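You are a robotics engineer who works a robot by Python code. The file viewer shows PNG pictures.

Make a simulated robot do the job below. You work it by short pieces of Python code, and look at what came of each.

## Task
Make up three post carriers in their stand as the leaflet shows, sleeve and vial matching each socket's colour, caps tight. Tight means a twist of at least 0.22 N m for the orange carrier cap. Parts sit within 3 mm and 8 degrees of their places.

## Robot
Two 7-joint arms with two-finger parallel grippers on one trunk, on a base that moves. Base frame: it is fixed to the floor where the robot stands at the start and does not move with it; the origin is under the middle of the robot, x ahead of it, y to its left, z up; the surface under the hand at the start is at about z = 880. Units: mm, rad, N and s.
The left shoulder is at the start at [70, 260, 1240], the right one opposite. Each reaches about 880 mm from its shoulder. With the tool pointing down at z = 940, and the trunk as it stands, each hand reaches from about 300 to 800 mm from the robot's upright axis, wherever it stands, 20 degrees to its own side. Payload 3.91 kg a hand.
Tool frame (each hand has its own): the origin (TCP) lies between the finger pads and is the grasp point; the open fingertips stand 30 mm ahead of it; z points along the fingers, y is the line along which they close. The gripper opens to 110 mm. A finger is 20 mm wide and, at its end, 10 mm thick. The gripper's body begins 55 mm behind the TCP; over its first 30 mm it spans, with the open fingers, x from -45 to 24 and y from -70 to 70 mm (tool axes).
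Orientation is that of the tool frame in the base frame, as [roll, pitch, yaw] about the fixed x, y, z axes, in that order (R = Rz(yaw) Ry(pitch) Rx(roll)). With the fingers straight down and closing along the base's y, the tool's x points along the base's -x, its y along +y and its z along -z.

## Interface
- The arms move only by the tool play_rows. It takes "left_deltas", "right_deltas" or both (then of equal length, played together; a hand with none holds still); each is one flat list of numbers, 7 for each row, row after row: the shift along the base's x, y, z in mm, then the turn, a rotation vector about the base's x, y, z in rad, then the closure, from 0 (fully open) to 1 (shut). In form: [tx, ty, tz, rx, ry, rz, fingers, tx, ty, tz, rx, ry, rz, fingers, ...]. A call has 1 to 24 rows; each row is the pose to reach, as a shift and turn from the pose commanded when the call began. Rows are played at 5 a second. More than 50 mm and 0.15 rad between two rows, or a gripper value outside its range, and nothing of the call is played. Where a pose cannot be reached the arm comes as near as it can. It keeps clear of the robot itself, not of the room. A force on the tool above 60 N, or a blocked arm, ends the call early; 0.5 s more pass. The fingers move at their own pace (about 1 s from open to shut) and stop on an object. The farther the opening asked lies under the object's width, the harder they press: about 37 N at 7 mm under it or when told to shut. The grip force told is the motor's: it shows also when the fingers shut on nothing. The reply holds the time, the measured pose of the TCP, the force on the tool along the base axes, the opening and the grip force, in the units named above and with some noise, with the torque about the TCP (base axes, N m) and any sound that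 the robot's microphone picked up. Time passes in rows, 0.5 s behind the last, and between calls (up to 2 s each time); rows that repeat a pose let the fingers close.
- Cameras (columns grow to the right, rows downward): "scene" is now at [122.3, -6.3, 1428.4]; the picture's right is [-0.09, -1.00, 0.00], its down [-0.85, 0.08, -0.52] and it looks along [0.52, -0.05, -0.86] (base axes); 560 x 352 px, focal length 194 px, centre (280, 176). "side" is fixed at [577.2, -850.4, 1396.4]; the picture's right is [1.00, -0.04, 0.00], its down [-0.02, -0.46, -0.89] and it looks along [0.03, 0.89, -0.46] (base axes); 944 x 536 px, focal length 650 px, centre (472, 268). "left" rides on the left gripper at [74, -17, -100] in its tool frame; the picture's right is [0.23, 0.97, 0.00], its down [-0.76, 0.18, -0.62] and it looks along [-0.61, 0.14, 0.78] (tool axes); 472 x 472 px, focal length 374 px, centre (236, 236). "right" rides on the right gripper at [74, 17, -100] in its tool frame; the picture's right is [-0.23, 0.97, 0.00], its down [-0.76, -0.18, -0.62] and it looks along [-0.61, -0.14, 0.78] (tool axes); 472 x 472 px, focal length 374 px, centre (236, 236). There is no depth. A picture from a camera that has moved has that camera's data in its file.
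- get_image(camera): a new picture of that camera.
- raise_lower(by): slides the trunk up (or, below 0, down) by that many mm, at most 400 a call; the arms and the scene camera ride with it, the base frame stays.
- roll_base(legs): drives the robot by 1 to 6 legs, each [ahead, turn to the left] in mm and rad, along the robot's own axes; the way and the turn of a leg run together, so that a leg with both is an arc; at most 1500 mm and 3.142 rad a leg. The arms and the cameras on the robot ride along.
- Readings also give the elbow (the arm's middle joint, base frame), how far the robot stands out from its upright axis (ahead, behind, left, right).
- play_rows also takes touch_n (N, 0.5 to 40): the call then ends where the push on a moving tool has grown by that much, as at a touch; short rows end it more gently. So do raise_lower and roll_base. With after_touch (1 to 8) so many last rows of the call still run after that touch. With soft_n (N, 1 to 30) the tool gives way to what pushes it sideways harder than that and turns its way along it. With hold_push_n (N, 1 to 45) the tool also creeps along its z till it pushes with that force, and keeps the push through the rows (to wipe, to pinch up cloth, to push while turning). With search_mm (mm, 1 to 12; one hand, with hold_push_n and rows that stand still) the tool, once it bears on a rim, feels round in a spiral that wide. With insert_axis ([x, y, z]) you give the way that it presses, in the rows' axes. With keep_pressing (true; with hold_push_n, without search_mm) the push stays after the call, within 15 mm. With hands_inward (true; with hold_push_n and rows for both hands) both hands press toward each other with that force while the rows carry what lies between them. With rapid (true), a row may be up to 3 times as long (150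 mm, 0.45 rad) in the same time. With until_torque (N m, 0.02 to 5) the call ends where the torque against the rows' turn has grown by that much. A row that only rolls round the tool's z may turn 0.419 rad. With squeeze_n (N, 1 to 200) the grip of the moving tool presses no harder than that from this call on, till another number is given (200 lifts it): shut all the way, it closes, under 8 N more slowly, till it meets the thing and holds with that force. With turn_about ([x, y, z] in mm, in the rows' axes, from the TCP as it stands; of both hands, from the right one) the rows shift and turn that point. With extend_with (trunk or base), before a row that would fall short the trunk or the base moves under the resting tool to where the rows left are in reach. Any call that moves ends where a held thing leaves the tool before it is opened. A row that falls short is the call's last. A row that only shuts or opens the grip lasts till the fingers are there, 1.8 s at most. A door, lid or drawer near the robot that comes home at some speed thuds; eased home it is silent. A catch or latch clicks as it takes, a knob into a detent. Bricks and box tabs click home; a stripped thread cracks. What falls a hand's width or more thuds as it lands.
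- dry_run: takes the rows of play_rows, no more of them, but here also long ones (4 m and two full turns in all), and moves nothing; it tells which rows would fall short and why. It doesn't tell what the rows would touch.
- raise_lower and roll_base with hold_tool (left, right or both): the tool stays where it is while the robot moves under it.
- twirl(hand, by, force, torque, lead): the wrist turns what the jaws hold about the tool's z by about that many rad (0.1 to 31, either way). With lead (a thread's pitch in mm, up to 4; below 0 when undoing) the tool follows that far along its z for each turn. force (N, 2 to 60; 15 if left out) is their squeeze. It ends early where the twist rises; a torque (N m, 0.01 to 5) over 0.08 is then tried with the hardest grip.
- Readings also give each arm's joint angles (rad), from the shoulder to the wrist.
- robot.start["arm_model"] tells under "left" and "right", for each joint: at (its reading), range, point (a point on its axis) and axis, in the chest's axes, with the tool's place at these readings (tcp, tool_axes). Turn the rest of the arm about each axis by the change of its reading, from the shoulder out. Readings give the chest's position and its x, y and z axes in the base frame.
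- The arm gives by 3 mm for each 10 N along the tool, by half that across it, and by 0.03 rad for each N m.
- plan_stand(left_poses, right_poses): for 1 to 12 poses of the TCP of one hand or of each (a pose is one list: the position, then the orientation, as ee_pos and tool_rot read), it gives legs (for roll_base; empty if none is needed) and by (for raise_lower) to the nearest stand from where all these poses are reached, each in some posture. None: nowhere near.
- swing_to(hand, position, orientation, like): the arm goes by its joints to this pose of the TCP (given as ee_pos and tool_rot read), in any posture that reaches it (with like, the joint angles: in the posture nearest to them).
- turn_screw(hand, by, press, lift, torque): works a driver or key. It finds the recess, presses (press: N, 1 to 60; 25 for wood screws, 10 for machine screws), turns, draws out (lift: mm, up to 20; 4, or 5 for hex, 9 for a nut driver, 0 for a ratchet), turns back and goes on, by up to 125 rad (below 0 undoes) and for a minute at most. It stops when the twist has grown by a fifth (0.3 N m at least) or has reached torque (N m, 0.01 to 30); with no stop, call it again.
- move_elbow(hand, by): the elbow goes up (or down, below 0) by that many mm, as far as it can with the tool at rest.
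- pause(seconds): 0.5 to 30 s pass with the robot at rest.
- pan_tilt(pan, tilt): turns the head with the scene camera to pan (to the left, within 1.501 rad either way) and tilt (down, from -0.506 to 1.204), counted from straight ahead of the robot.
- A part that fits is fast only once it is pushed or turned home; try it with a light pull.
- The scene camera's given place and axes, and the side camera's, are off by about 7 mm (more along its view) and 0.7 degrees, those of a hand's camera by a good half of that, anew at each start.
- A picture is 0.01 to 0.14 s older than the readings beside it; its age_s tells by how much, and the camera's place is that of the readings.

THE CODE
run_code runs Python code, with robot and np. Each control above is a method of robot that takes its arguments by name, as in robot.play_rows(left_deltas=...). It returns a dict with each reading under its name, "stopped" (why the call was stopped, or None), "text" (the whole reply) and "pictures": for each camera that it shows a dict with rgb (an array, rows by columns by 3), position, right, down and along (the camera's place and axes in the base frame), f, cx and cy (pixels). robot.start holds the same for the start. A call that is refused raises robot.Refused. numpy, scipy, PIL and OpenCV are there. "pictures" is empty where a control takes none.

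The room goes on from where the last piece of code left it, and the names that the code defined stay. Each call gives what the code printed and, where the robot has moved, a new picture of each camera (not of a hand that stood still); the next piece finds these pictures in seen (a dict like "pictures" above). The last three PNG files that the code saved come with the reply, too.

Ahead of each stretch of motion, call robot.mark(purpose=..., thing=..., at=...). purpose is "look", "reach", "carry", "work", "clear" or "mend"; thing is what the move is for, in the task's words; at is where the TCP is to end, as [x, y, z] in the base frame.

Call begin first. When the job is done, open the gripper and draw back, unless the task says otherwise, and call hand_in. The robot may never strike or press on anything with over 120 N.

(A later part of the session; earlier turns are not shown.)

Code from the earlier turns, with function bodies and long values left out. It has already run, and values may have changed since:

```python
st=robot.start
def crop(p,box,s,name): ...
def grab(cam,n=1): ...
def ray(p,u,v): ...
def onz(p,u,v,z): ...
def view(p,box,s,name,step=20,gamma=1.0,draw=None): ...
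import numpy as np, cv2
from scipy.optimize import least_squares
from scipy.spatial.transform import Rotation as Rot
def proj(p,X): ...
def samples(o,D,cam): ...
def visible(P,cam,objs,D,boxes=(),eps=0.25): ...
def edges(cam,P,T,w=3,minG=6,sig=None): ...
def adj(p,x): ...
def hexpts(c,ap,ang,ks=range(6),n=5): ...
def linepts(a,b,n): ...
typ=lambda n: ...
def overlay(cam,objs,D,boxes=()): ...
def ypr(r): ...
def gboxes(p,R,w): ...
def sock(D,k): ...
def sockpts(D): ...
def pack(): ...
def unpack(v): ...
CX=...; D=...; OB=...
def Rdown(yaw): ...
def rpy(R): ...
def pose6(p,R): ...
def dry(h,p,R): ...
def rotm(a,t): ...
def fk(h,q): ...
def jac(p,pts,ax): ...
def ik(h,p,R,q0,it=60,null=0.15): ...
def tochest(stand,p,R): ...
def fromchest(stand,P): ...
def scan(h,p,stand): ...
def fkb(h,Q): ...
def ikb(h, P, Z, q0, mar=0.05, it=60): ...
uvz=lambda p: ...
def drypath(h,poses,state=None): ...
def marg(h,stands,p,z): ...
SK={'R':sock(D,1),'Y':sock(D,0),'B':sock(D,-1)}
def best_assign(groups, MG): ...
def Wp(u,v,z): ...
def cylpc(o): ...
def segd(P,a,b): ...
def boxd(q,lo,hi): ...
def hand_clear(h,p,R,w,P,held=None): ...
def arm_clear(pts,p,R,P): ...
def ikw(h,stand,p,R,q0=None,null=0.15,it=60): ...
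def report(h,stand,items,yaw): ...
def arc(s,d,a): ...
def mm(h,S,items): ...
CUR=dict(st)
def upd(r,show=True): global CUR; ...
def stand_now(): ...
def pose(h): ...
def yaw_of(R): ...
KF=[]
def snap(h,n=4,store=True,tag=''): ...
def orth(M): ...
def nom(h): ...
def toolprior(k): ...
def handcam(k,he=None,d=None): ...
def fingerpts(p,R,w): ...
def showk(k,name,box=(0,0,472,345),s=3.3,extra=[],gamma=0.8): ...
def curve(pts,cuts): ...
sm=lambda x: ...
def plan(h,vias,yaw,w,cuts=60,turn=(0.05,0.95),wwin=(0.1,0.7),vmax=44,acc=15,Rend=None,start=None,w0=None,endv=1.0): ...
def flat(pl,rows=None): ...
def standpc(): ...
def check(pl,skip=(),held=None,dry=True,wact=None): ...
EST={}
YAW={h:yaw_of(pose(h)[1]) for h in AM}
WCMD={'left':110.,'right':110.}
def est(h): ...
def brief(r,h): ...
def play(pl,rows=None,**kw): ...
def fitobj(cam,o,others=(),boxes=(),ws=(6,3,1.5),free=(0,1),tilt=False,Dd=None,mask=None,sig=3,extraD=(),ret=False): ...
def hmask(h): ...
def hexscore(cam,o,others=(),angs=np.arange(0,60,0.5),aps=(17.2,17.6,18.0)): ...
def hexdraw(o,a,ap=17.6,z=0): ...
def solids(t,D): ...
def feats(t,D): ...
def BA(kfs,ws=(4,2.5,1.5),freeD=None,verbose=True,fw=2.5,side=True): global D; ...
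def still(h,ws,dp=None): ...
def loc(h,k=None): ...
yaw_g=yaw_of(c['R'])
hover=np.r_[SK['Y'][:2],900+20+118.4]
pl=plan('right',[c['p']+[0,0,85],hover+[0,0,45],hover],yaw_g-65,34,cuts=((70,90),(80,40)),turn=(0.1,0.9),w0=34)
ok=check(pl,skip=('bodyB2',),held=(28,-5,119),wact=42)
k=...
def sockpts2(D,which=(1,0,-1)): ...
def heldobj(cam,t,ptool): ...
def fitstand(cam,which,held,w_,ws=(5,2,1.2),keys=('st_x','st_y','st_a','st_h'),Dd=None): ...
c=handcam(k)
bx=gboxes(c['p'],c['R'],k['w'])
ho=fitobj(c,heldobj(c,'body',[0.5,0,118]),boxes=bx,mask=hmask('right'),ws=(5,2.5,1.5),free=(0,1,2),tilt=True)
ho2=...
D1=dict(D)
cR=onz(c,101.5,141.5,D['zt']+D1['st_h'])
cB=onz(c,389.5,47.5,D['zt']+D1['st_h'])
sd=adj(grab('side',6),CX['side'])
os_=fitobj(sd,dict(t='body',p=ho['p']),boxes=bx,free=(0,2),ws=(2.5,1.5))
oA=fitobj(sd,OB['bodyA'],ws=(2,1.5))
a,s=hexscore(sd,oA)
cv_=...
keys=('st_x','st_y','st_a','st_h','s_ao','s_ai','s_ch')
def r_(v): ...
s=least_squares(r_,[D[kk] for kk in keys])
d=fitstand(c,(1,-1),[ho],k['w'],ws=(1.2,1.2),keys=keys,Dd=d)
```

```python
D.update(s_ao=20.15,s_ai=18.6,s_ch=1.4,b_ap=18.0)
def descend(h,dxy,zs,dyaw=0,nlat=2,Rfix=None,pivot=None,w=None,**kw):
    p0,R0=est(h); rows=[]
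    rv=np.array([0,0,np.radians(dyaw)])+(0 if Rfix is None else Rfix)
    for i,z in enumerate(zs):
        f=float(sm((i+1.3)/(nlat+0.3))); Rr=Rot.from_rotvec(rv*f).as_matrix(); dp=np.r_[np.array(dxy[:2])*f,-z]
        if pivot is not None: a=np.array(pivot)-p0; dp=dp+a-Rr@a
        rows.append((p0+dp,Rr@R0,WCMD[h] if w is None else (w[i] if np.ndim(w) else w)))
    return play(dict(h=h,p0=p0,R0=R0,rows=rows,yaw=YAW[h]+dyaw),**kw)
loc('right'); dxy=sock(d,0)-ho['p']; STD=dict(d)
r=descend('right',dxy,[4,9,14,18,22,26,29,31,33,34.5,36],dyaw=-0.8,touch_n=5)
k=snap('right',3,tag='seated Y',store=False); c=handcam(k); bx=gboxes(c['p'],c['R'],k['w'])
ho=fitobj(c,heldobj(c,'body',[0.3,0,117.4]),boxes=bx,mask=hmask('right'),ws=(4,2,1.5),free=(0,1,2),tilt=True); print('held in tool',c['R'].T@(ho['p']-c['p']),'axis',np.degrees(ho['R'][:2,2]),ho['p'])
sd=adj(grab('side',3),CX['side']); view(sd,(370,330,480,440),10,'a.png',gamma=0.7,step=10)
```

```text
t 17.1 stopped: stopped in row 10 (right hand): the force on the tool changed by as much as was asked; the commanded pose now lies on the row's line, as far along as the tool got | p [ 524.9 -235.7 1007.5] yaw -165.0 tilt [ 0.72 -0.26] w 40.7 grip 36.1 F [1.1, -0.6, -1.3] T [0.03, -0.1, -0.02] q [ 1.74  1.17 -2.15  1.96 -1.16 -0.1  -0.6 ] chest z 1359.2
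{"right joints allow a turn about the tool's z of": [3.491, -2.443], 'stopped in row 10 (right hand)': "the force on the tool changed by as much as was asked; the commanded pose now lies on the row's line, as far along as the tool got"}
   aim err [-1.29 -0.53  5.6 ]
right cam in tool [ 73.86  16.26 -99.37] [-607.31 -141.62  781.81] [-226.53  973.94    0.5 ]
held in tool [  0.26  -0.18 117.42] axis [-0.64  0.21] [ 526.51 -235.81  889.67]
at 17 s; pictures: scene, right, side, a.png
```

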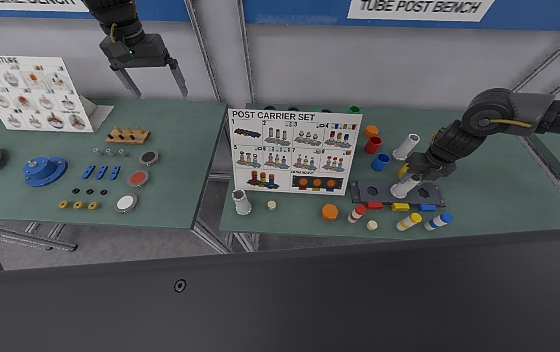

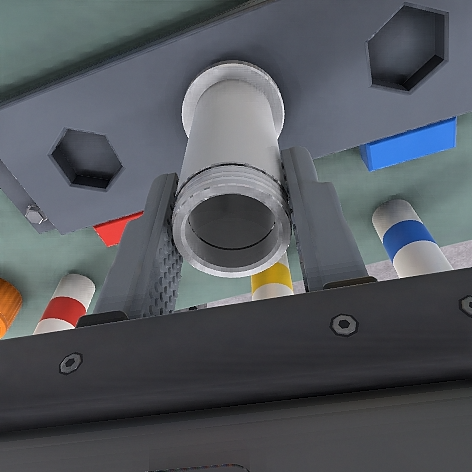

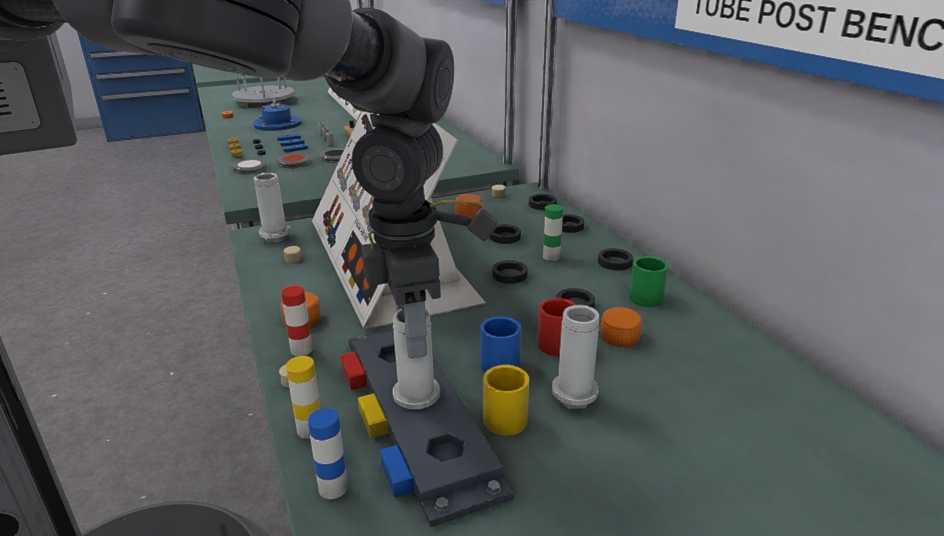

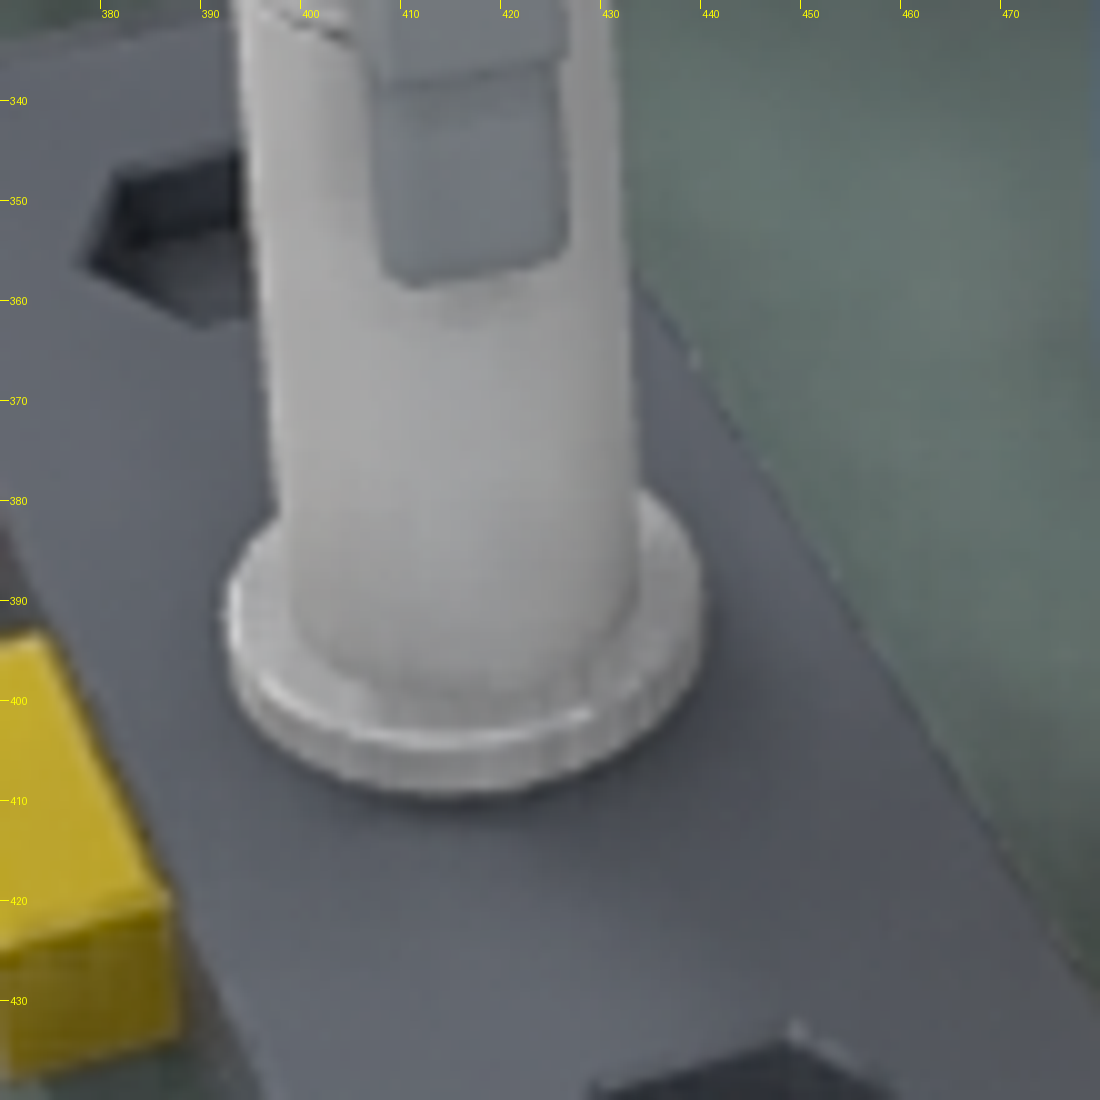

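```python
CMD={}
_play=play
def play(pl,rows=None,**kw):
    h=pl['h']; rows=rows or pl['rows']; c0=CMD.get(h)
    r=_play(pl,rows,**kw); p,R=pose(h)
    if c0 is not None and not r['stopped'] and not any(a in kw for a in('hold_push_n','soft_n','search_mm')):
        CMD[h]=(c0[0]+rows[-1][0]-pl['p0'],rows[-1][1]@pl['R0'].T@c0[1]); print('   vs cmd chain',p-CMD[h][0],np.degrees(Rot.from_matrix(R@CMD[h][1].T).as_rotvec()))
    else: CMD[h]=(p,R)
    return r
def brief(r,h):
    p,R=pose(h); print('t',r['clock'],'stopped:',(r['stopped'] or '-')[:95],'| p',p,'yaw %.1f'%yaw_of(R),'tilt',np.degrees(R[:2,2]).round(2),'w',r[h+'_width'],'grip',r[h+'_gripper_force'],'F',r[h+'_contact_force'],'T',r[h+'_wrist_torque'],'q',np.round(r[h+'_joint angles'],2),'chest z',r['chest position'][2])
    ex={k:v for k,v in r.items() if k not in st and k not in('pictures',) and 'joints allow' not in k and not k.startswith('stopped in') and not k.startswith(('left' if h=='right' else 'right'))}
    if ex: print(ex)
def clear(h,w,up,thing,drift=(0,0),free=None,go=True):
    p0,R0=est(h); free=up if free is None else free
    end=p0+[drift[0],drift[1],up]
    vias=[end] if not np.any(drift) else [p0+[0,0,(free+up)/2],end]
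    pl=plan(h,vias,yaw_of(R0)+360*round((YAW[h]-yaw_of(R0))/360),w,cuts=(((up-free)/2,60),),w0=w,Rend=R0,acc=13)
    pl['rows']=[(p0,R0,w)]+pl['rows']
    robot.mark(purpose='clear',thing=thing,at=end.tolist())
    return play(pl) if go else pl
EST['right']=(c['p'],c['R'])
OB['tY']=dict(t='body',p=np.r_[526.6,-235.5,889.7],dz=10.0)
r=clear('right',62,62,'carrier body')
k=snap('right',4,tag='over tY'); c=handcam(k)
o=fitobj(c,OB['tY'],boxes=gboxes(c['p'],c['R'],k['w']),mask=hmask('right'),ws=(5,2.5,1.5),free=(0,1,2),tilt=True); print(o['p'],np.degrees(o['R'][:2,2]),o['rms'])
showk(k,'a.png')
loc('right'); g=np.r_[OB['bodyA']['p'][:2],996]
pl=plan('right',[Wp(365,-250,1095),g+[0,0,100],g+[0,0,30]],-130,66,cuts=(100,(90,45)),turn=(0.1,0.85))
check(pl)
```

```text
t 18.9 stopped: - | p [ 524.7 -234.3 1068.1] yaw -165.0 tilt [ 0.19 -0.28] w 61.9 grip 0.0 F [-0.1, -0.7, -0.1] T [0.01, 0.01, -0.02] q [ 1.88  1.2  -2.08  2.02 -1.33 -0.   -0.56] chest z 1359.2
   aim err [-0.25  1.26 -0.98]
right cam in tool [  72.67   17.2  -100.66] [-607.64 -140.71  781.71] [-226.97  973.86   -1.11]
[ 526.34 -235.56  889.43] [-0.03 -0.05] 0.12710346842941903
Traceback (most recent call last):
  File "code33", line 30, in <module>
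    pl=plan('right',[Wp(365,-250,1095),g+[0,0,100],g+[0,0,30]],-130,66,cuts=(100,(90,45)),turn=(0.1,0.85))
  File "code22", line 16, in plan
    p0,R0=start or est(h); P,S=curve([p0]+list(vias),cuts); L=S[-1]; f=S/L
                               ~~~~~^^^^^^^^^^^^^^^^^^^^^^
  File "code22", line 6, in curve
    a,b,c=pts[i-1:i+2]; la=np.linalg.norm(b-a); lc=np.linalg.norm(c-b); ct=cuts[i-1] if np.ndim(cuts) else cuts
                                                                                        ~~~~~~~^^^^^^
ValueError: setting an array element with a sequence. The requested array has an inhomogeneous shape after 1 dimensions. The detected shape was (2,) + inhomogeneous part.
at 19 s; pictures: scene, right, side, a.png
```

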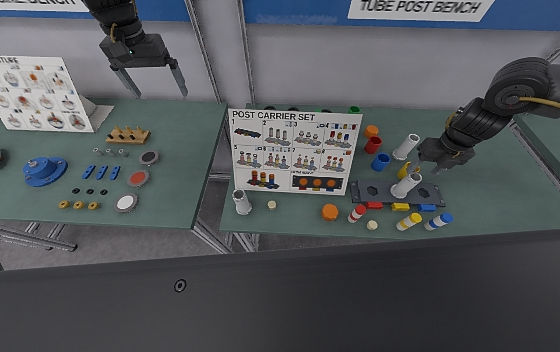

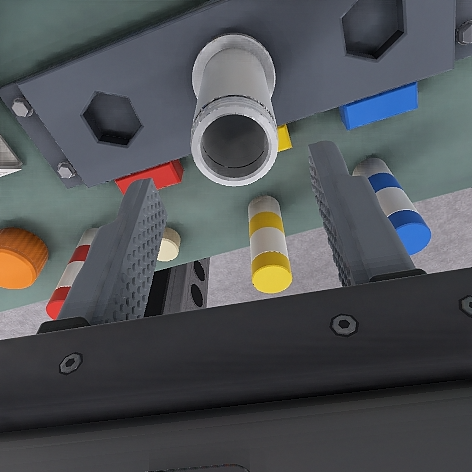

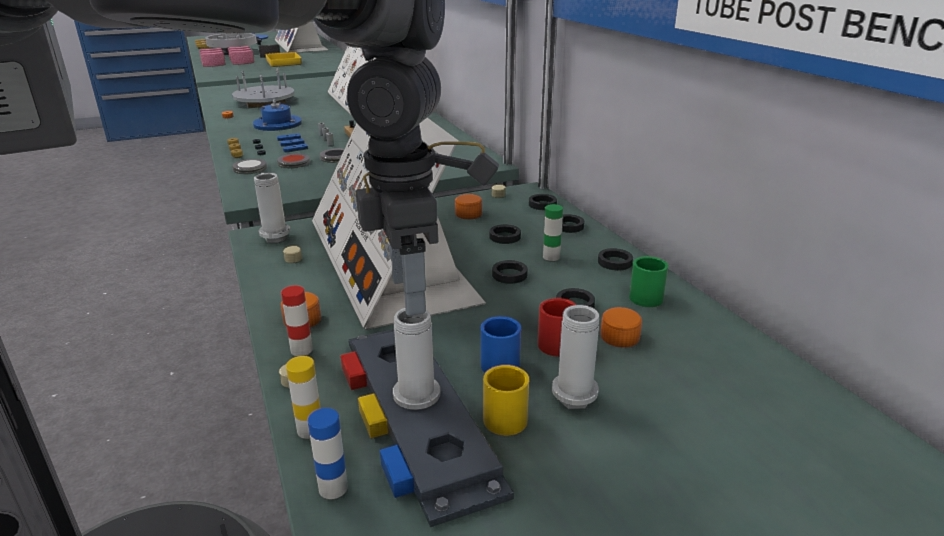

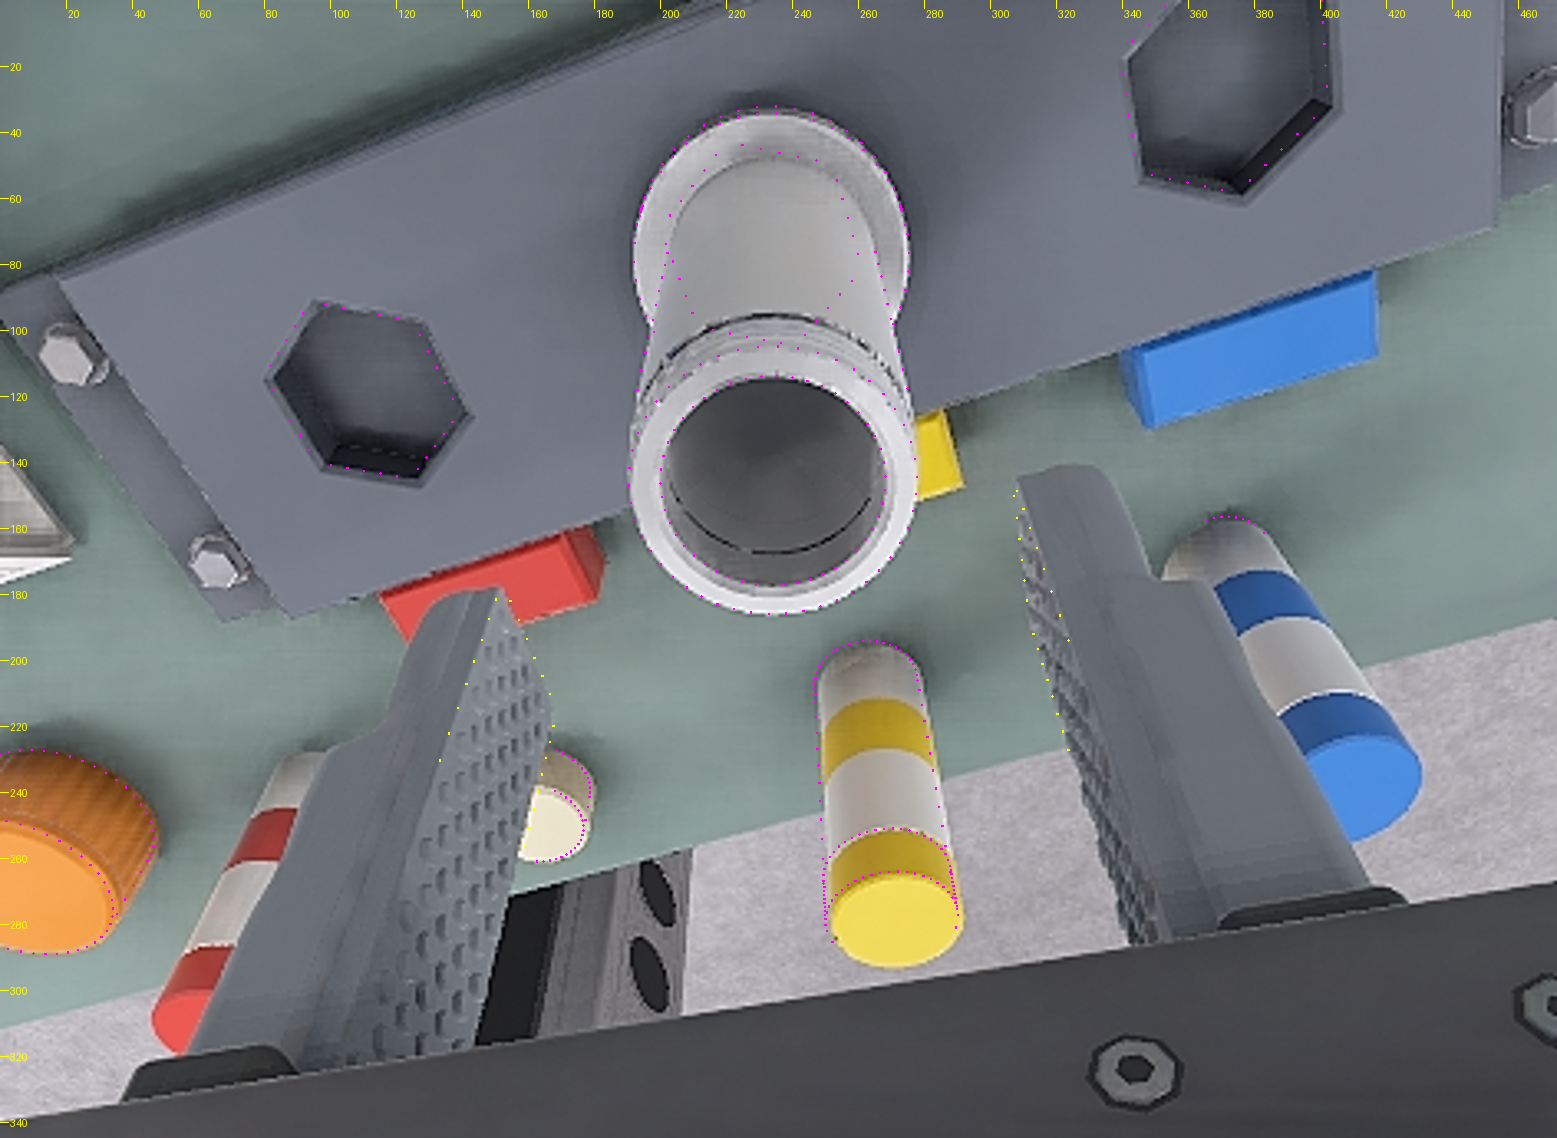

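```python
def curve(pts,cuts):
    pts=[np.array(p,float) for p in pts]; out=[pts[0]]
    for i in range(1,len(pts)-1):
        a,b,c=pts[i-1:i+2]; la=np.linalg.norm(b-a); lc=np.linalg.norm(c-b); ct=cuts[i-1] if isinstance(cuts,(tuple,list)) else cuts
        ca,cc=(ct if isinstance(ct,(tuple,list)) else (ct,ct))
        ca=min(ca,np.linalg.norm(b-out[-1])); cc=min(cc,lc*(1 if i==len(pts)-2 else 0.5))
        A=b+(a-b)/la*ca; C=b+(c-b)/lc*cc
        for s in np.linspace(0,1,25): out.append((1-s)**2*A+2*s*(1-s)*b+s*s*C)
    out.append(pts[-1]); out=np.array(out)
    s=np.r_[0,np.cumsum(np.linalg.norm(np.diff(out,axis=0),axis=1)+1e-6)]
    S=np.linspace(0,s[-1],401); return np.stack([np.interp(S,s,out[:,k]) for k in range(3)],1),S
OB['tY']['p']=o['p'].copy(); OB['tY']['dz']=10
loc('right'); g=np.r_[OB['bodyA']['p'][:2],996]
pl=plan('right',[g+[0,0,95],g+[0,0,44]],-130,66,cuts=((120,40),),turn=(0.1,0.85))
if check(pl)>8:
    robot.mark(purpose='reach',thing='carrier body',at=g.tolist())
    r=play(pl); k=snap('right',4,tag='hover bodyA'); c=loc('right'); showk(k,'a.png')
    o=fitobj(c,OB['bodyA'],boxes=gboxes(c['p'],c['R'],k['w']),mask=hmask('right'),ws=(8,4,2),free=(0,1,2)); print(o,c['R'].T@(o['p']-c['p']))
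```

```text
rows 17 L 603 jmargin 0.06 q7 -0.56..0.16 n 60 | clear {'bodyA': (15, 'fing', 59), 'tY': (28, 'fing', 1)}
every row is in reach
t 22.7 stopped: - | p [ 239.6  266.9 1040.6] yaw -130.0 tilt [-0.07  0.06] w 65.8 grip 0.1 F [-0.6, -0.3, -0.6] T [-0.01, -0.01, 0.0] q [ 1.71 -0.33 -1.94  1.58 -1.15  0.13 -0.04] chest z 1360.4
   aim err [-0.8   0.72  0.6 ]
   vs cmd chain [-1.22  0.22  0.83] [-0.    0.11 -0.02]
right cam in tool [  72.63   18.35 -101.23] [-608.2  -139.36  781.52] [-225.89  974.13   -2.05]
{'t': 'body', 'p': array([238.99, 265.29, 879.82]), 'n': 188, 'rms': 0.12253457829369391} [ -0.82  -0.27 161.3 ]
at 23 s; pictures: scene, right, side, a.png
```

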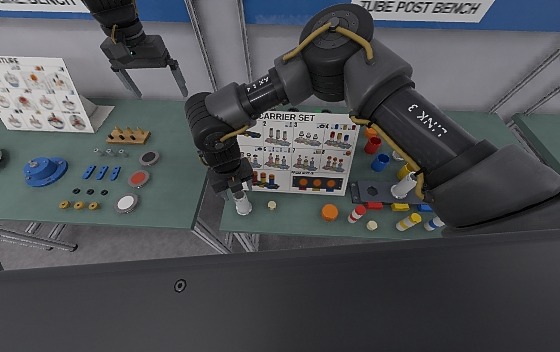

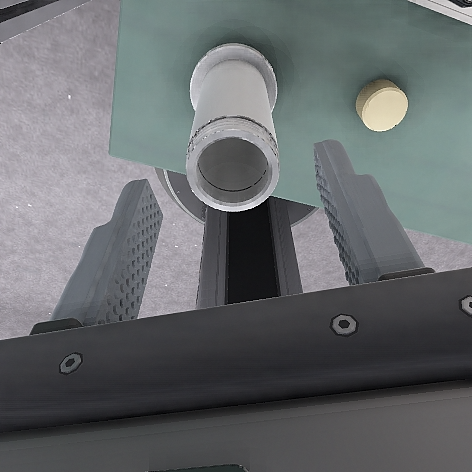

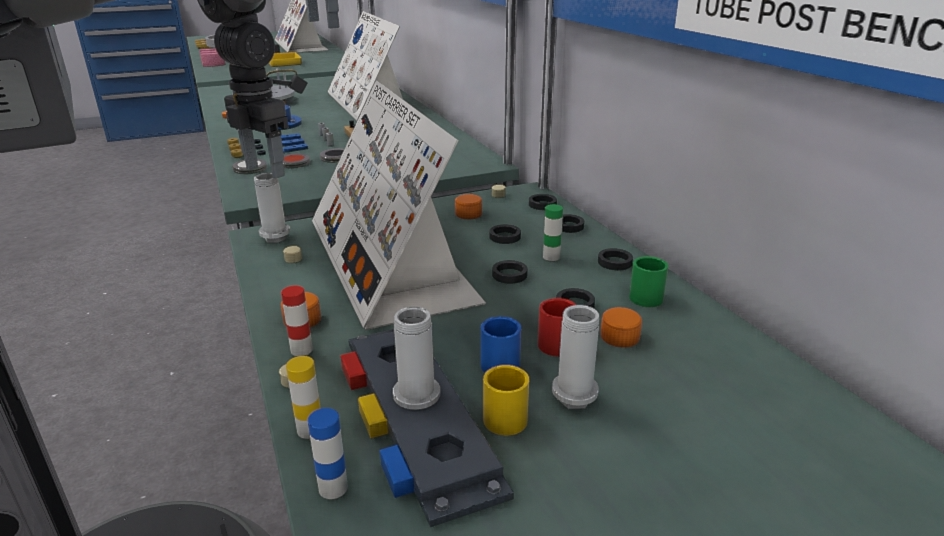

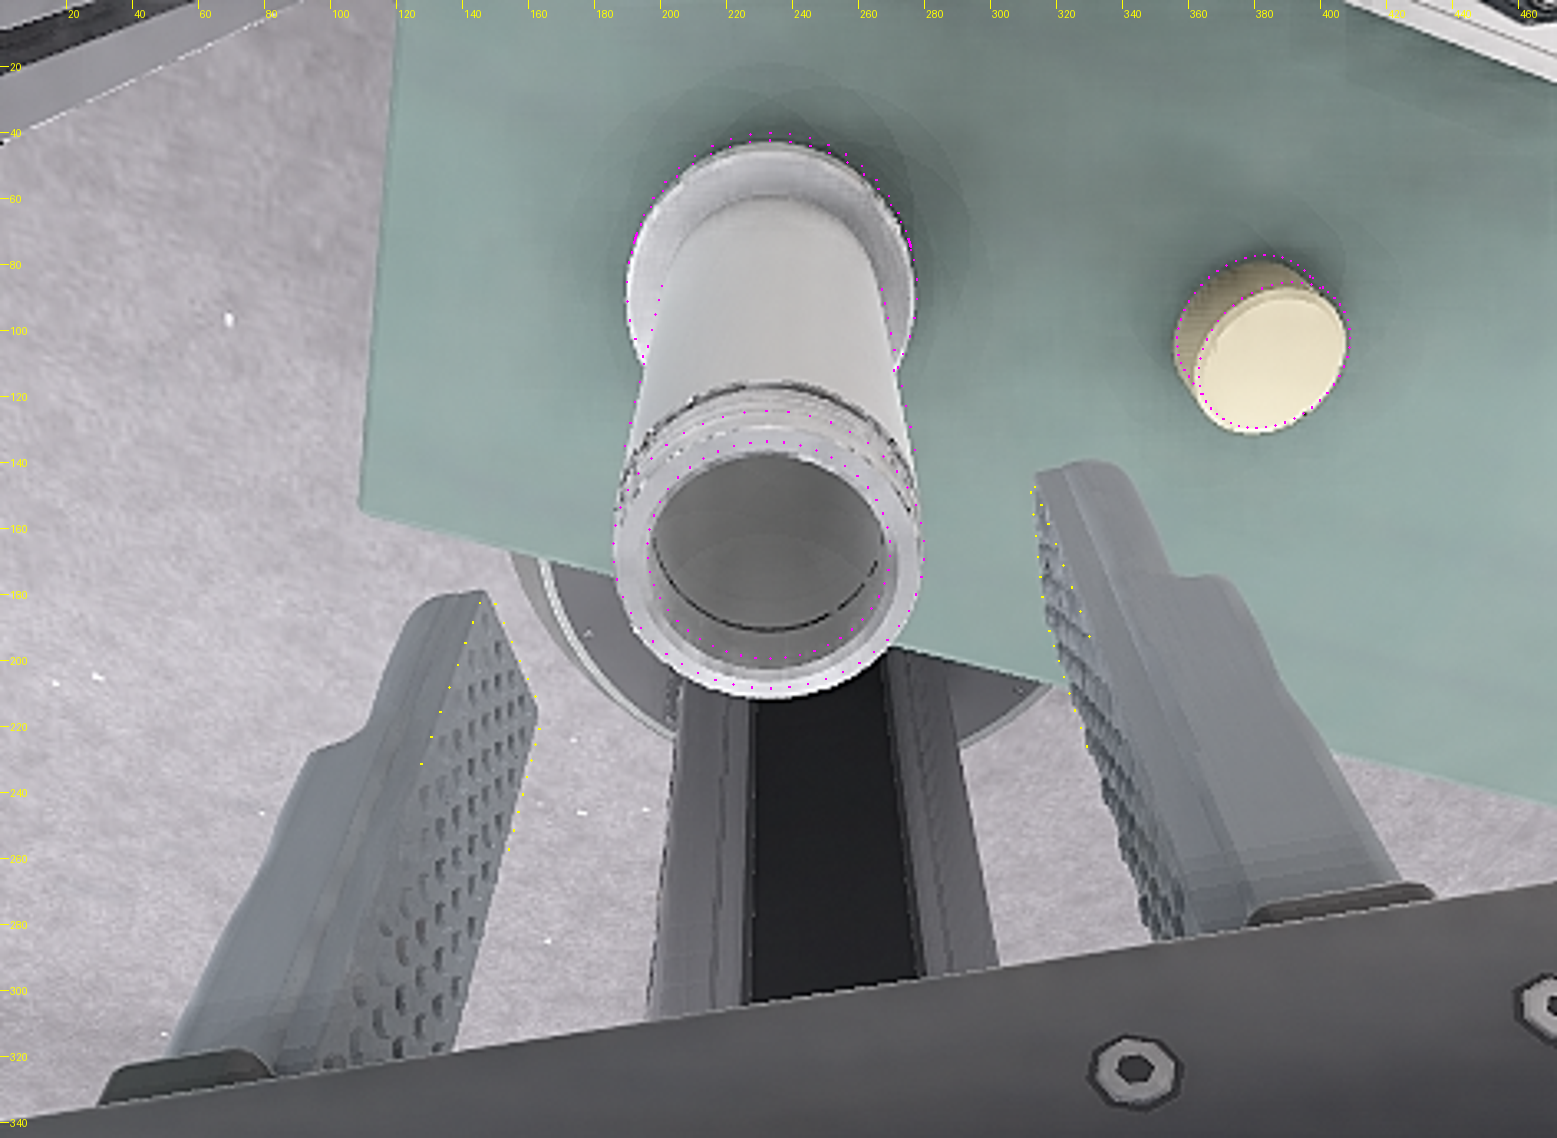

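```python
def grasp(h,gp,wpre,wg,n=None,**kw):
    p0,R0=est(h); dp=np.array(gp)-p0; L=np.linalg.norm(dp); n=n or max(2,int(np.ceil(2*np.sqrt(L/12))))
    Rv=Rot.from_matrix(Rdown(np.radians(yaw_of(R0)))@R0.T).as_rotvec(); rows=[]
    for i in range(n):
        f=float(sm((i+1)/n)); fl=float(sm((i+1)/max(1,n-1)))
        rows.append((p0+dp*[fl,fl,f],Rot.from_rotvec(Rv*fl*0.7).as_matrix()@R0,WCMD[h]+(wpre-WCMD[h])*fl))
    rows.append((rows[-1][0],rows[-1][1],wg))
    return play(dict(h=h,p0=p0,R0=R0,rows=rows,yaw=YAW[h]),**kw)
def fuse(h):
    k=snap(h,1,store=False); c=handcam(k); EST[h]=(c['p'],c['R']); return k,c
def snap(h,n=4,store=True,tag=''):
    p=grab(h,n); p['h']=h; p['tcp'],p['Rt']=pose(h); p['w']=CUR[h+'_width']; p['tag']=tag
    p['objs']={k:dict(v,p=v['p'].copy()) for k,v in OB.items()}
    if store: KF.append(p)
    return p
SKP={'Y':np.array([526.45,-235.5,889.6])}; Vs=np.array([-np.sin(np.radians(20.95)),np.cos(np.radians(20.95)),0])
SKP['R']=SKP['Y']+95*Vs; SKP['B']=SKP['Y']-95*Vs
gp=np.r_[o['p'][:2],997.5]
r=grasp('right',gp,56,34)
k,c=fuse('right'); yaw_g=yaw_of(c['R'])
hover=SKP['R']+[0,0,12+20+117.7]
pl=plan('right',[c['p']+[0,0,125],hover+[0,0,85],hover],yaw_g-34.5,34,cuts=((105,130),(90,55)),turn=(0.1,0.85),w0=34)
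ok=check(pl,skip=('bodyA',),held=(28,-5,119),wact=42)
if ok>8 and 38<r['right_width']<44:
    robot.mark(purpose='carry',thing='carrier body',at=(hover-[0,0,32]).tolist())
    r=play(pl); HELD=OB.pop('bodyA')
    k=snap('right',4,tag='hover R'); c=loc('right'); bx=gboxes(c['p'],c['R'],k['w'])
    ho=fitobj(c,heldobj(c,'body',[0.3,0,117.5]),boxes=bx,mask=hmask('right'),ws=(6,3,1.5),free=(0,1,2),tilt=True); print('held in tool',c['R'].T@(ho['p']-c['p']),'axis',np.degrees(ho['R'][:2,2]),ho['p'],ho['rms'])
    k['held']=dict(t='body',p=c['R'].T@(ho['p']-c['p']))
    oy=fitobj(c,OB['tY'],others=[ho],boxes=bx,mask=hmask('right'),ws=(5,2.5,1.5)); print('tY',oy['p'],oy['n'],oy['rms'],OB['tY']['p'])
    showk(k,'a.png',extra=overlay(c,[ho],D,bx))
    sd=adj(grab('side',6),CX['side'])
    os_=fitobj(sd,dict(t='body',p=ho['p']),others=[OB['tY']],boxes=bx,free=(0,2),ws=(2.5,1.5)); print(os_,SKP['R'])
    a,s=hexscore(sd,os_,others=[OB['tY']],aps=(17.6,18,18.4)); print([(a[x.argmax()],x.max().round(1)) for x in s])
    view(sd,(365,310,425,370),20,'b.png',gamma=0.7,step=5,draw=[hexdraw(os_,a[s.max(0).argmax()],18)]+overlay(sd,[os_],D))
```

```text
t 25.0 stopped: - | p [237.1 267.6 996.3] yaw -129.9 tilt [-0.19  0.01] w 41.0 grip 36.7 F [0.9, -0.4, 0.7] T [0.04, 0.02, 0.0] q [ 1.62 -0.36 -2.01  1.52 -1.11  0.07 -0.08] chest z 1360.4
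   aim err [-1.89  2.31 -1.2 ]
   vs cmd chain [-2.72  1.46  0.14] [-0.08  0.29  0.1 ]
rows 19 L 627 jmargin 0.05 q7 -0.27..0.25 n 62 | clear {'stand': (20, 'held', 61), 'tY': (41, 'held', 61), 'leaf': (42, 'held', 47)}
every row is in reach
t 29.4 stopped: - | p [ 492.5 -149.2 1041.2] yaw -164.5 tilt [0.09 0.12] w 41.0 grip 36.3 F [-0.1, -0.4, -0.9] T [0.02, 0.01, -0.01] q [ 1.81  0.97 -2.14  2.1  -1.18 -0.06 -0.28] chest z 1357.0
   aim err [ 0.02 -2.42  1.9 ]
   vs cmd chain [-2.49 -1.44  1.7 ] [ 0.18  0.21 -0.01]
held in tool [ -0.14   0.56 117.08] axis [-0.25  0.24] [ 492.95 -149.62  923.08] 0.10075876444274115
tY [ 525.2  -235.5   889.43] 107 0.20695060190419184 [ 526.34 -235.56  889.43]
{'t': 'body', 'p': array([ 494.63, -149.62,  925.02]), 'n': 88, 'rms': 0.1629231795866333} [ 492.48 -146.78  889.6 ]
[(np.float64(21.5), np.float64(44.1)), (np.float64(22.0), np.float64(42.9)), (np.float64(22.0), np.float64(39.0))]
at 29 s; pictures: scene, right, side, a.png, b.png
```

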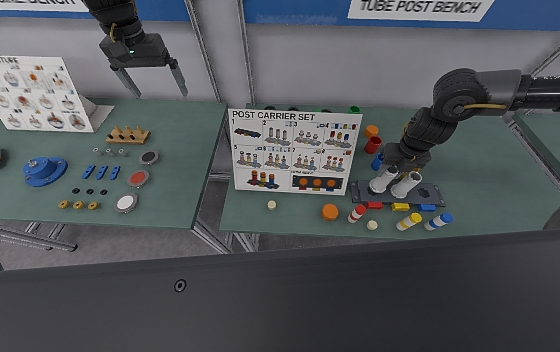

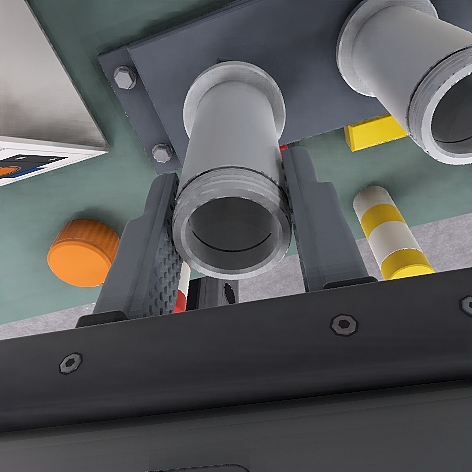

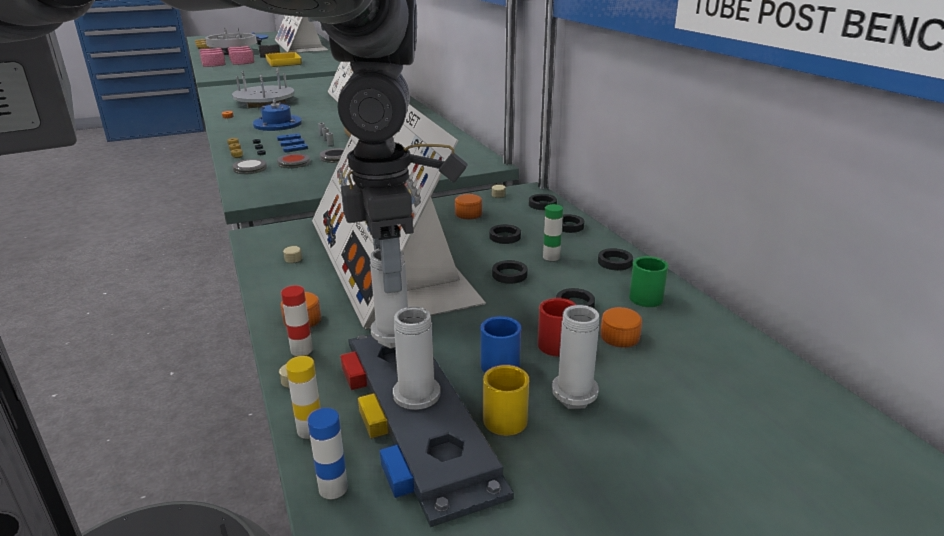

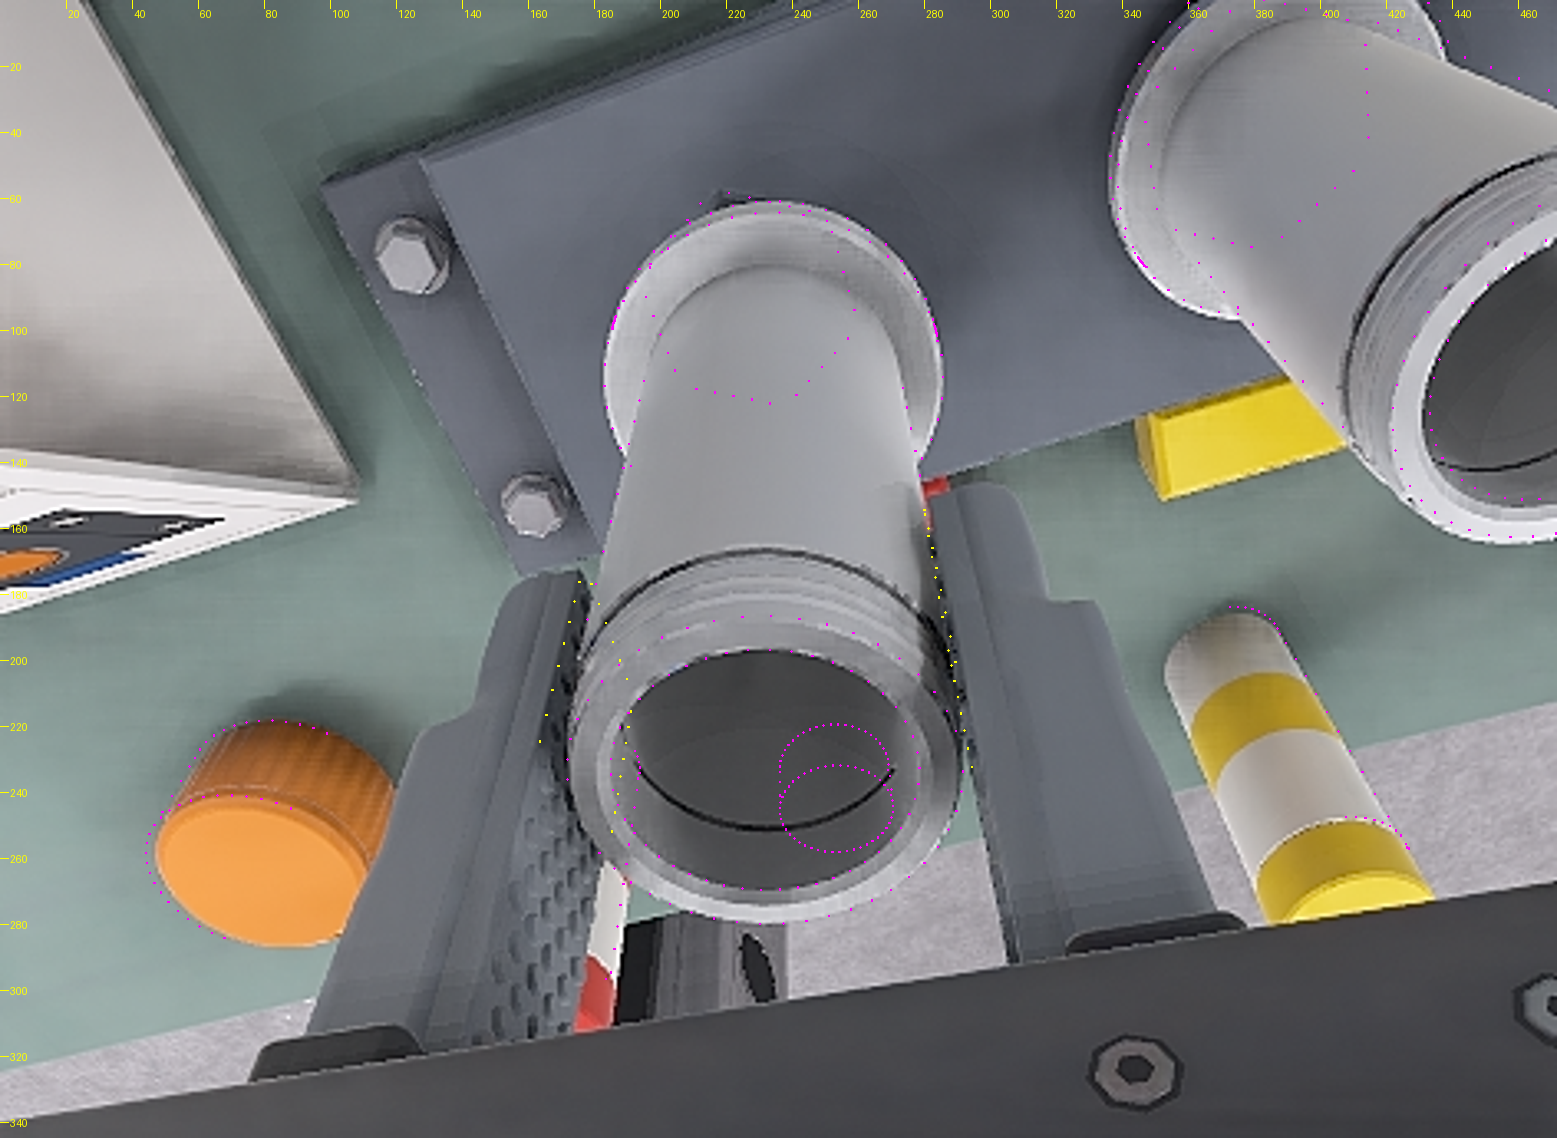

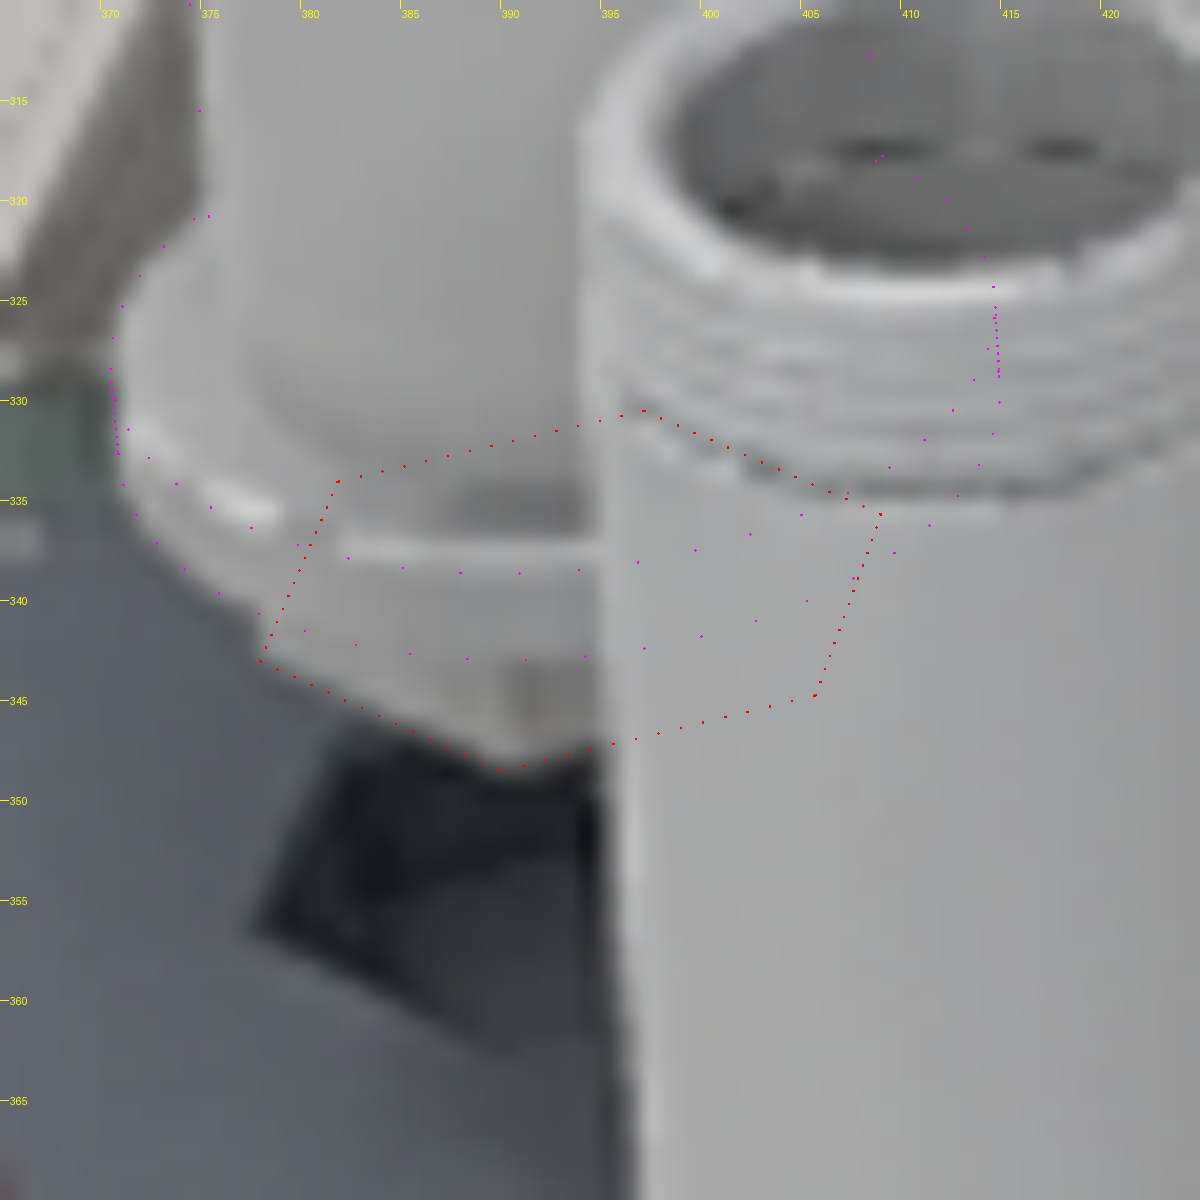

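```python
dxy=np.array([-1.4,2.9])
r=descend('right',dxy,[4,9,14,18,22,26,29,31,33,34.5,36,37.5,39],dyaw=-0.8,touch_n=5)
k,c=fuse('right'); bx=gboxes(c['p'],c['R'],k['w'])
ho=fitobj(c,heldobj(c,'body',[-0.1,0.5,117.1]),boxes=bx,mask=hmask('right'),ws=(4,2,1.5),free=(0,1,2),tilt=True); print('held in tool',c['R'].T@(ho['p']-c['p']),'axis',np.degrees(ho['R'][:2,2]),ho['p'])
if ho['p'][2]<891.5:
    OB['tR']=dict(t='body',p=SKP['R'].copy(),dz=10.0)
    r=clear('right',62,62,'carrier body')
    k=snap('right',4,tag='over tR'); c=loc('right')
    for n in('tR','tY'):
        o=fitobj(c,OB[n],boxes=gboxes(c['p'],c['R'],k['w']),mask=hmask('right'),ws=(5,2.5,1.5),free=(0,1,2),tilt=n=='tR'); print(n,o['p'],np.degrees(o.get('R',np.eye(3))[:2,2]),o['rms'])
    showk(k,'a.png')
    g=np.r_[OB['bodyC']['p'][:2],997.5]
    pl=plan('right',[g+[0,0,90],g+[0,0,42]],-143,66,cuts=((100,35),),turn=(0.1,0.85))
    check(pl)
```

```text
t 32.2 stopped: stopped in row 12 (right hand): the force on the tool changed by as much as was asked; the comm | p [ 493.1 -145.  1006.7] yaw -165.0 tilt [0.21 0.09] w 41.0 grip 36.3 F [0.1, -1.4, 0.7] T [-0.05, 0.03, -0.04] q [ 1.72  0.94 -2.14  2.05 -1.13 -0.13 -0.29] chest z 1356.9
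   aim err [1.49 1.36 5.53]
held in tool [ -0.18   0.57 117.12] axis [-0.39  0.3 ] [ 493.12 -145.53  889.76]
t 34.0 stopped: - | p [ 492.7 -143.8 1068.2] yaw -165.0 tilt [0.27 0.11] w 62.1 grip 0.0 F [-0.1, -0.5, -0.1] T [-0.02, -0.02, 0.0] q [ 1.86  0.97 -2.09  2.13 -1.25 -0.01 -0.23] chest z 1357.0
   aim err [-0.22  1.26 -0.67]
   vs cmd chain [-0.4  1.2 -0.5] [ 0.01 -0.06  0.  ]
tR [ 493.33 -146.19  889.2 ] [-0.15  0.01] 0.12938777036116156
tY [ 526.44 -235.15  889.4 ] [0. 0.] 0.2143110050533766
rows 11 L 264 jmargin 0.23 q7 -1.48..-0.23 n 26 | clear {'bodyC': (15, 'fing', 25), 'tR': (28, 'fing', 0), 'tY': (34, 'fing', 4)}
every row is in reach
at 34 s; pictures: scene, right, side, a.png
```

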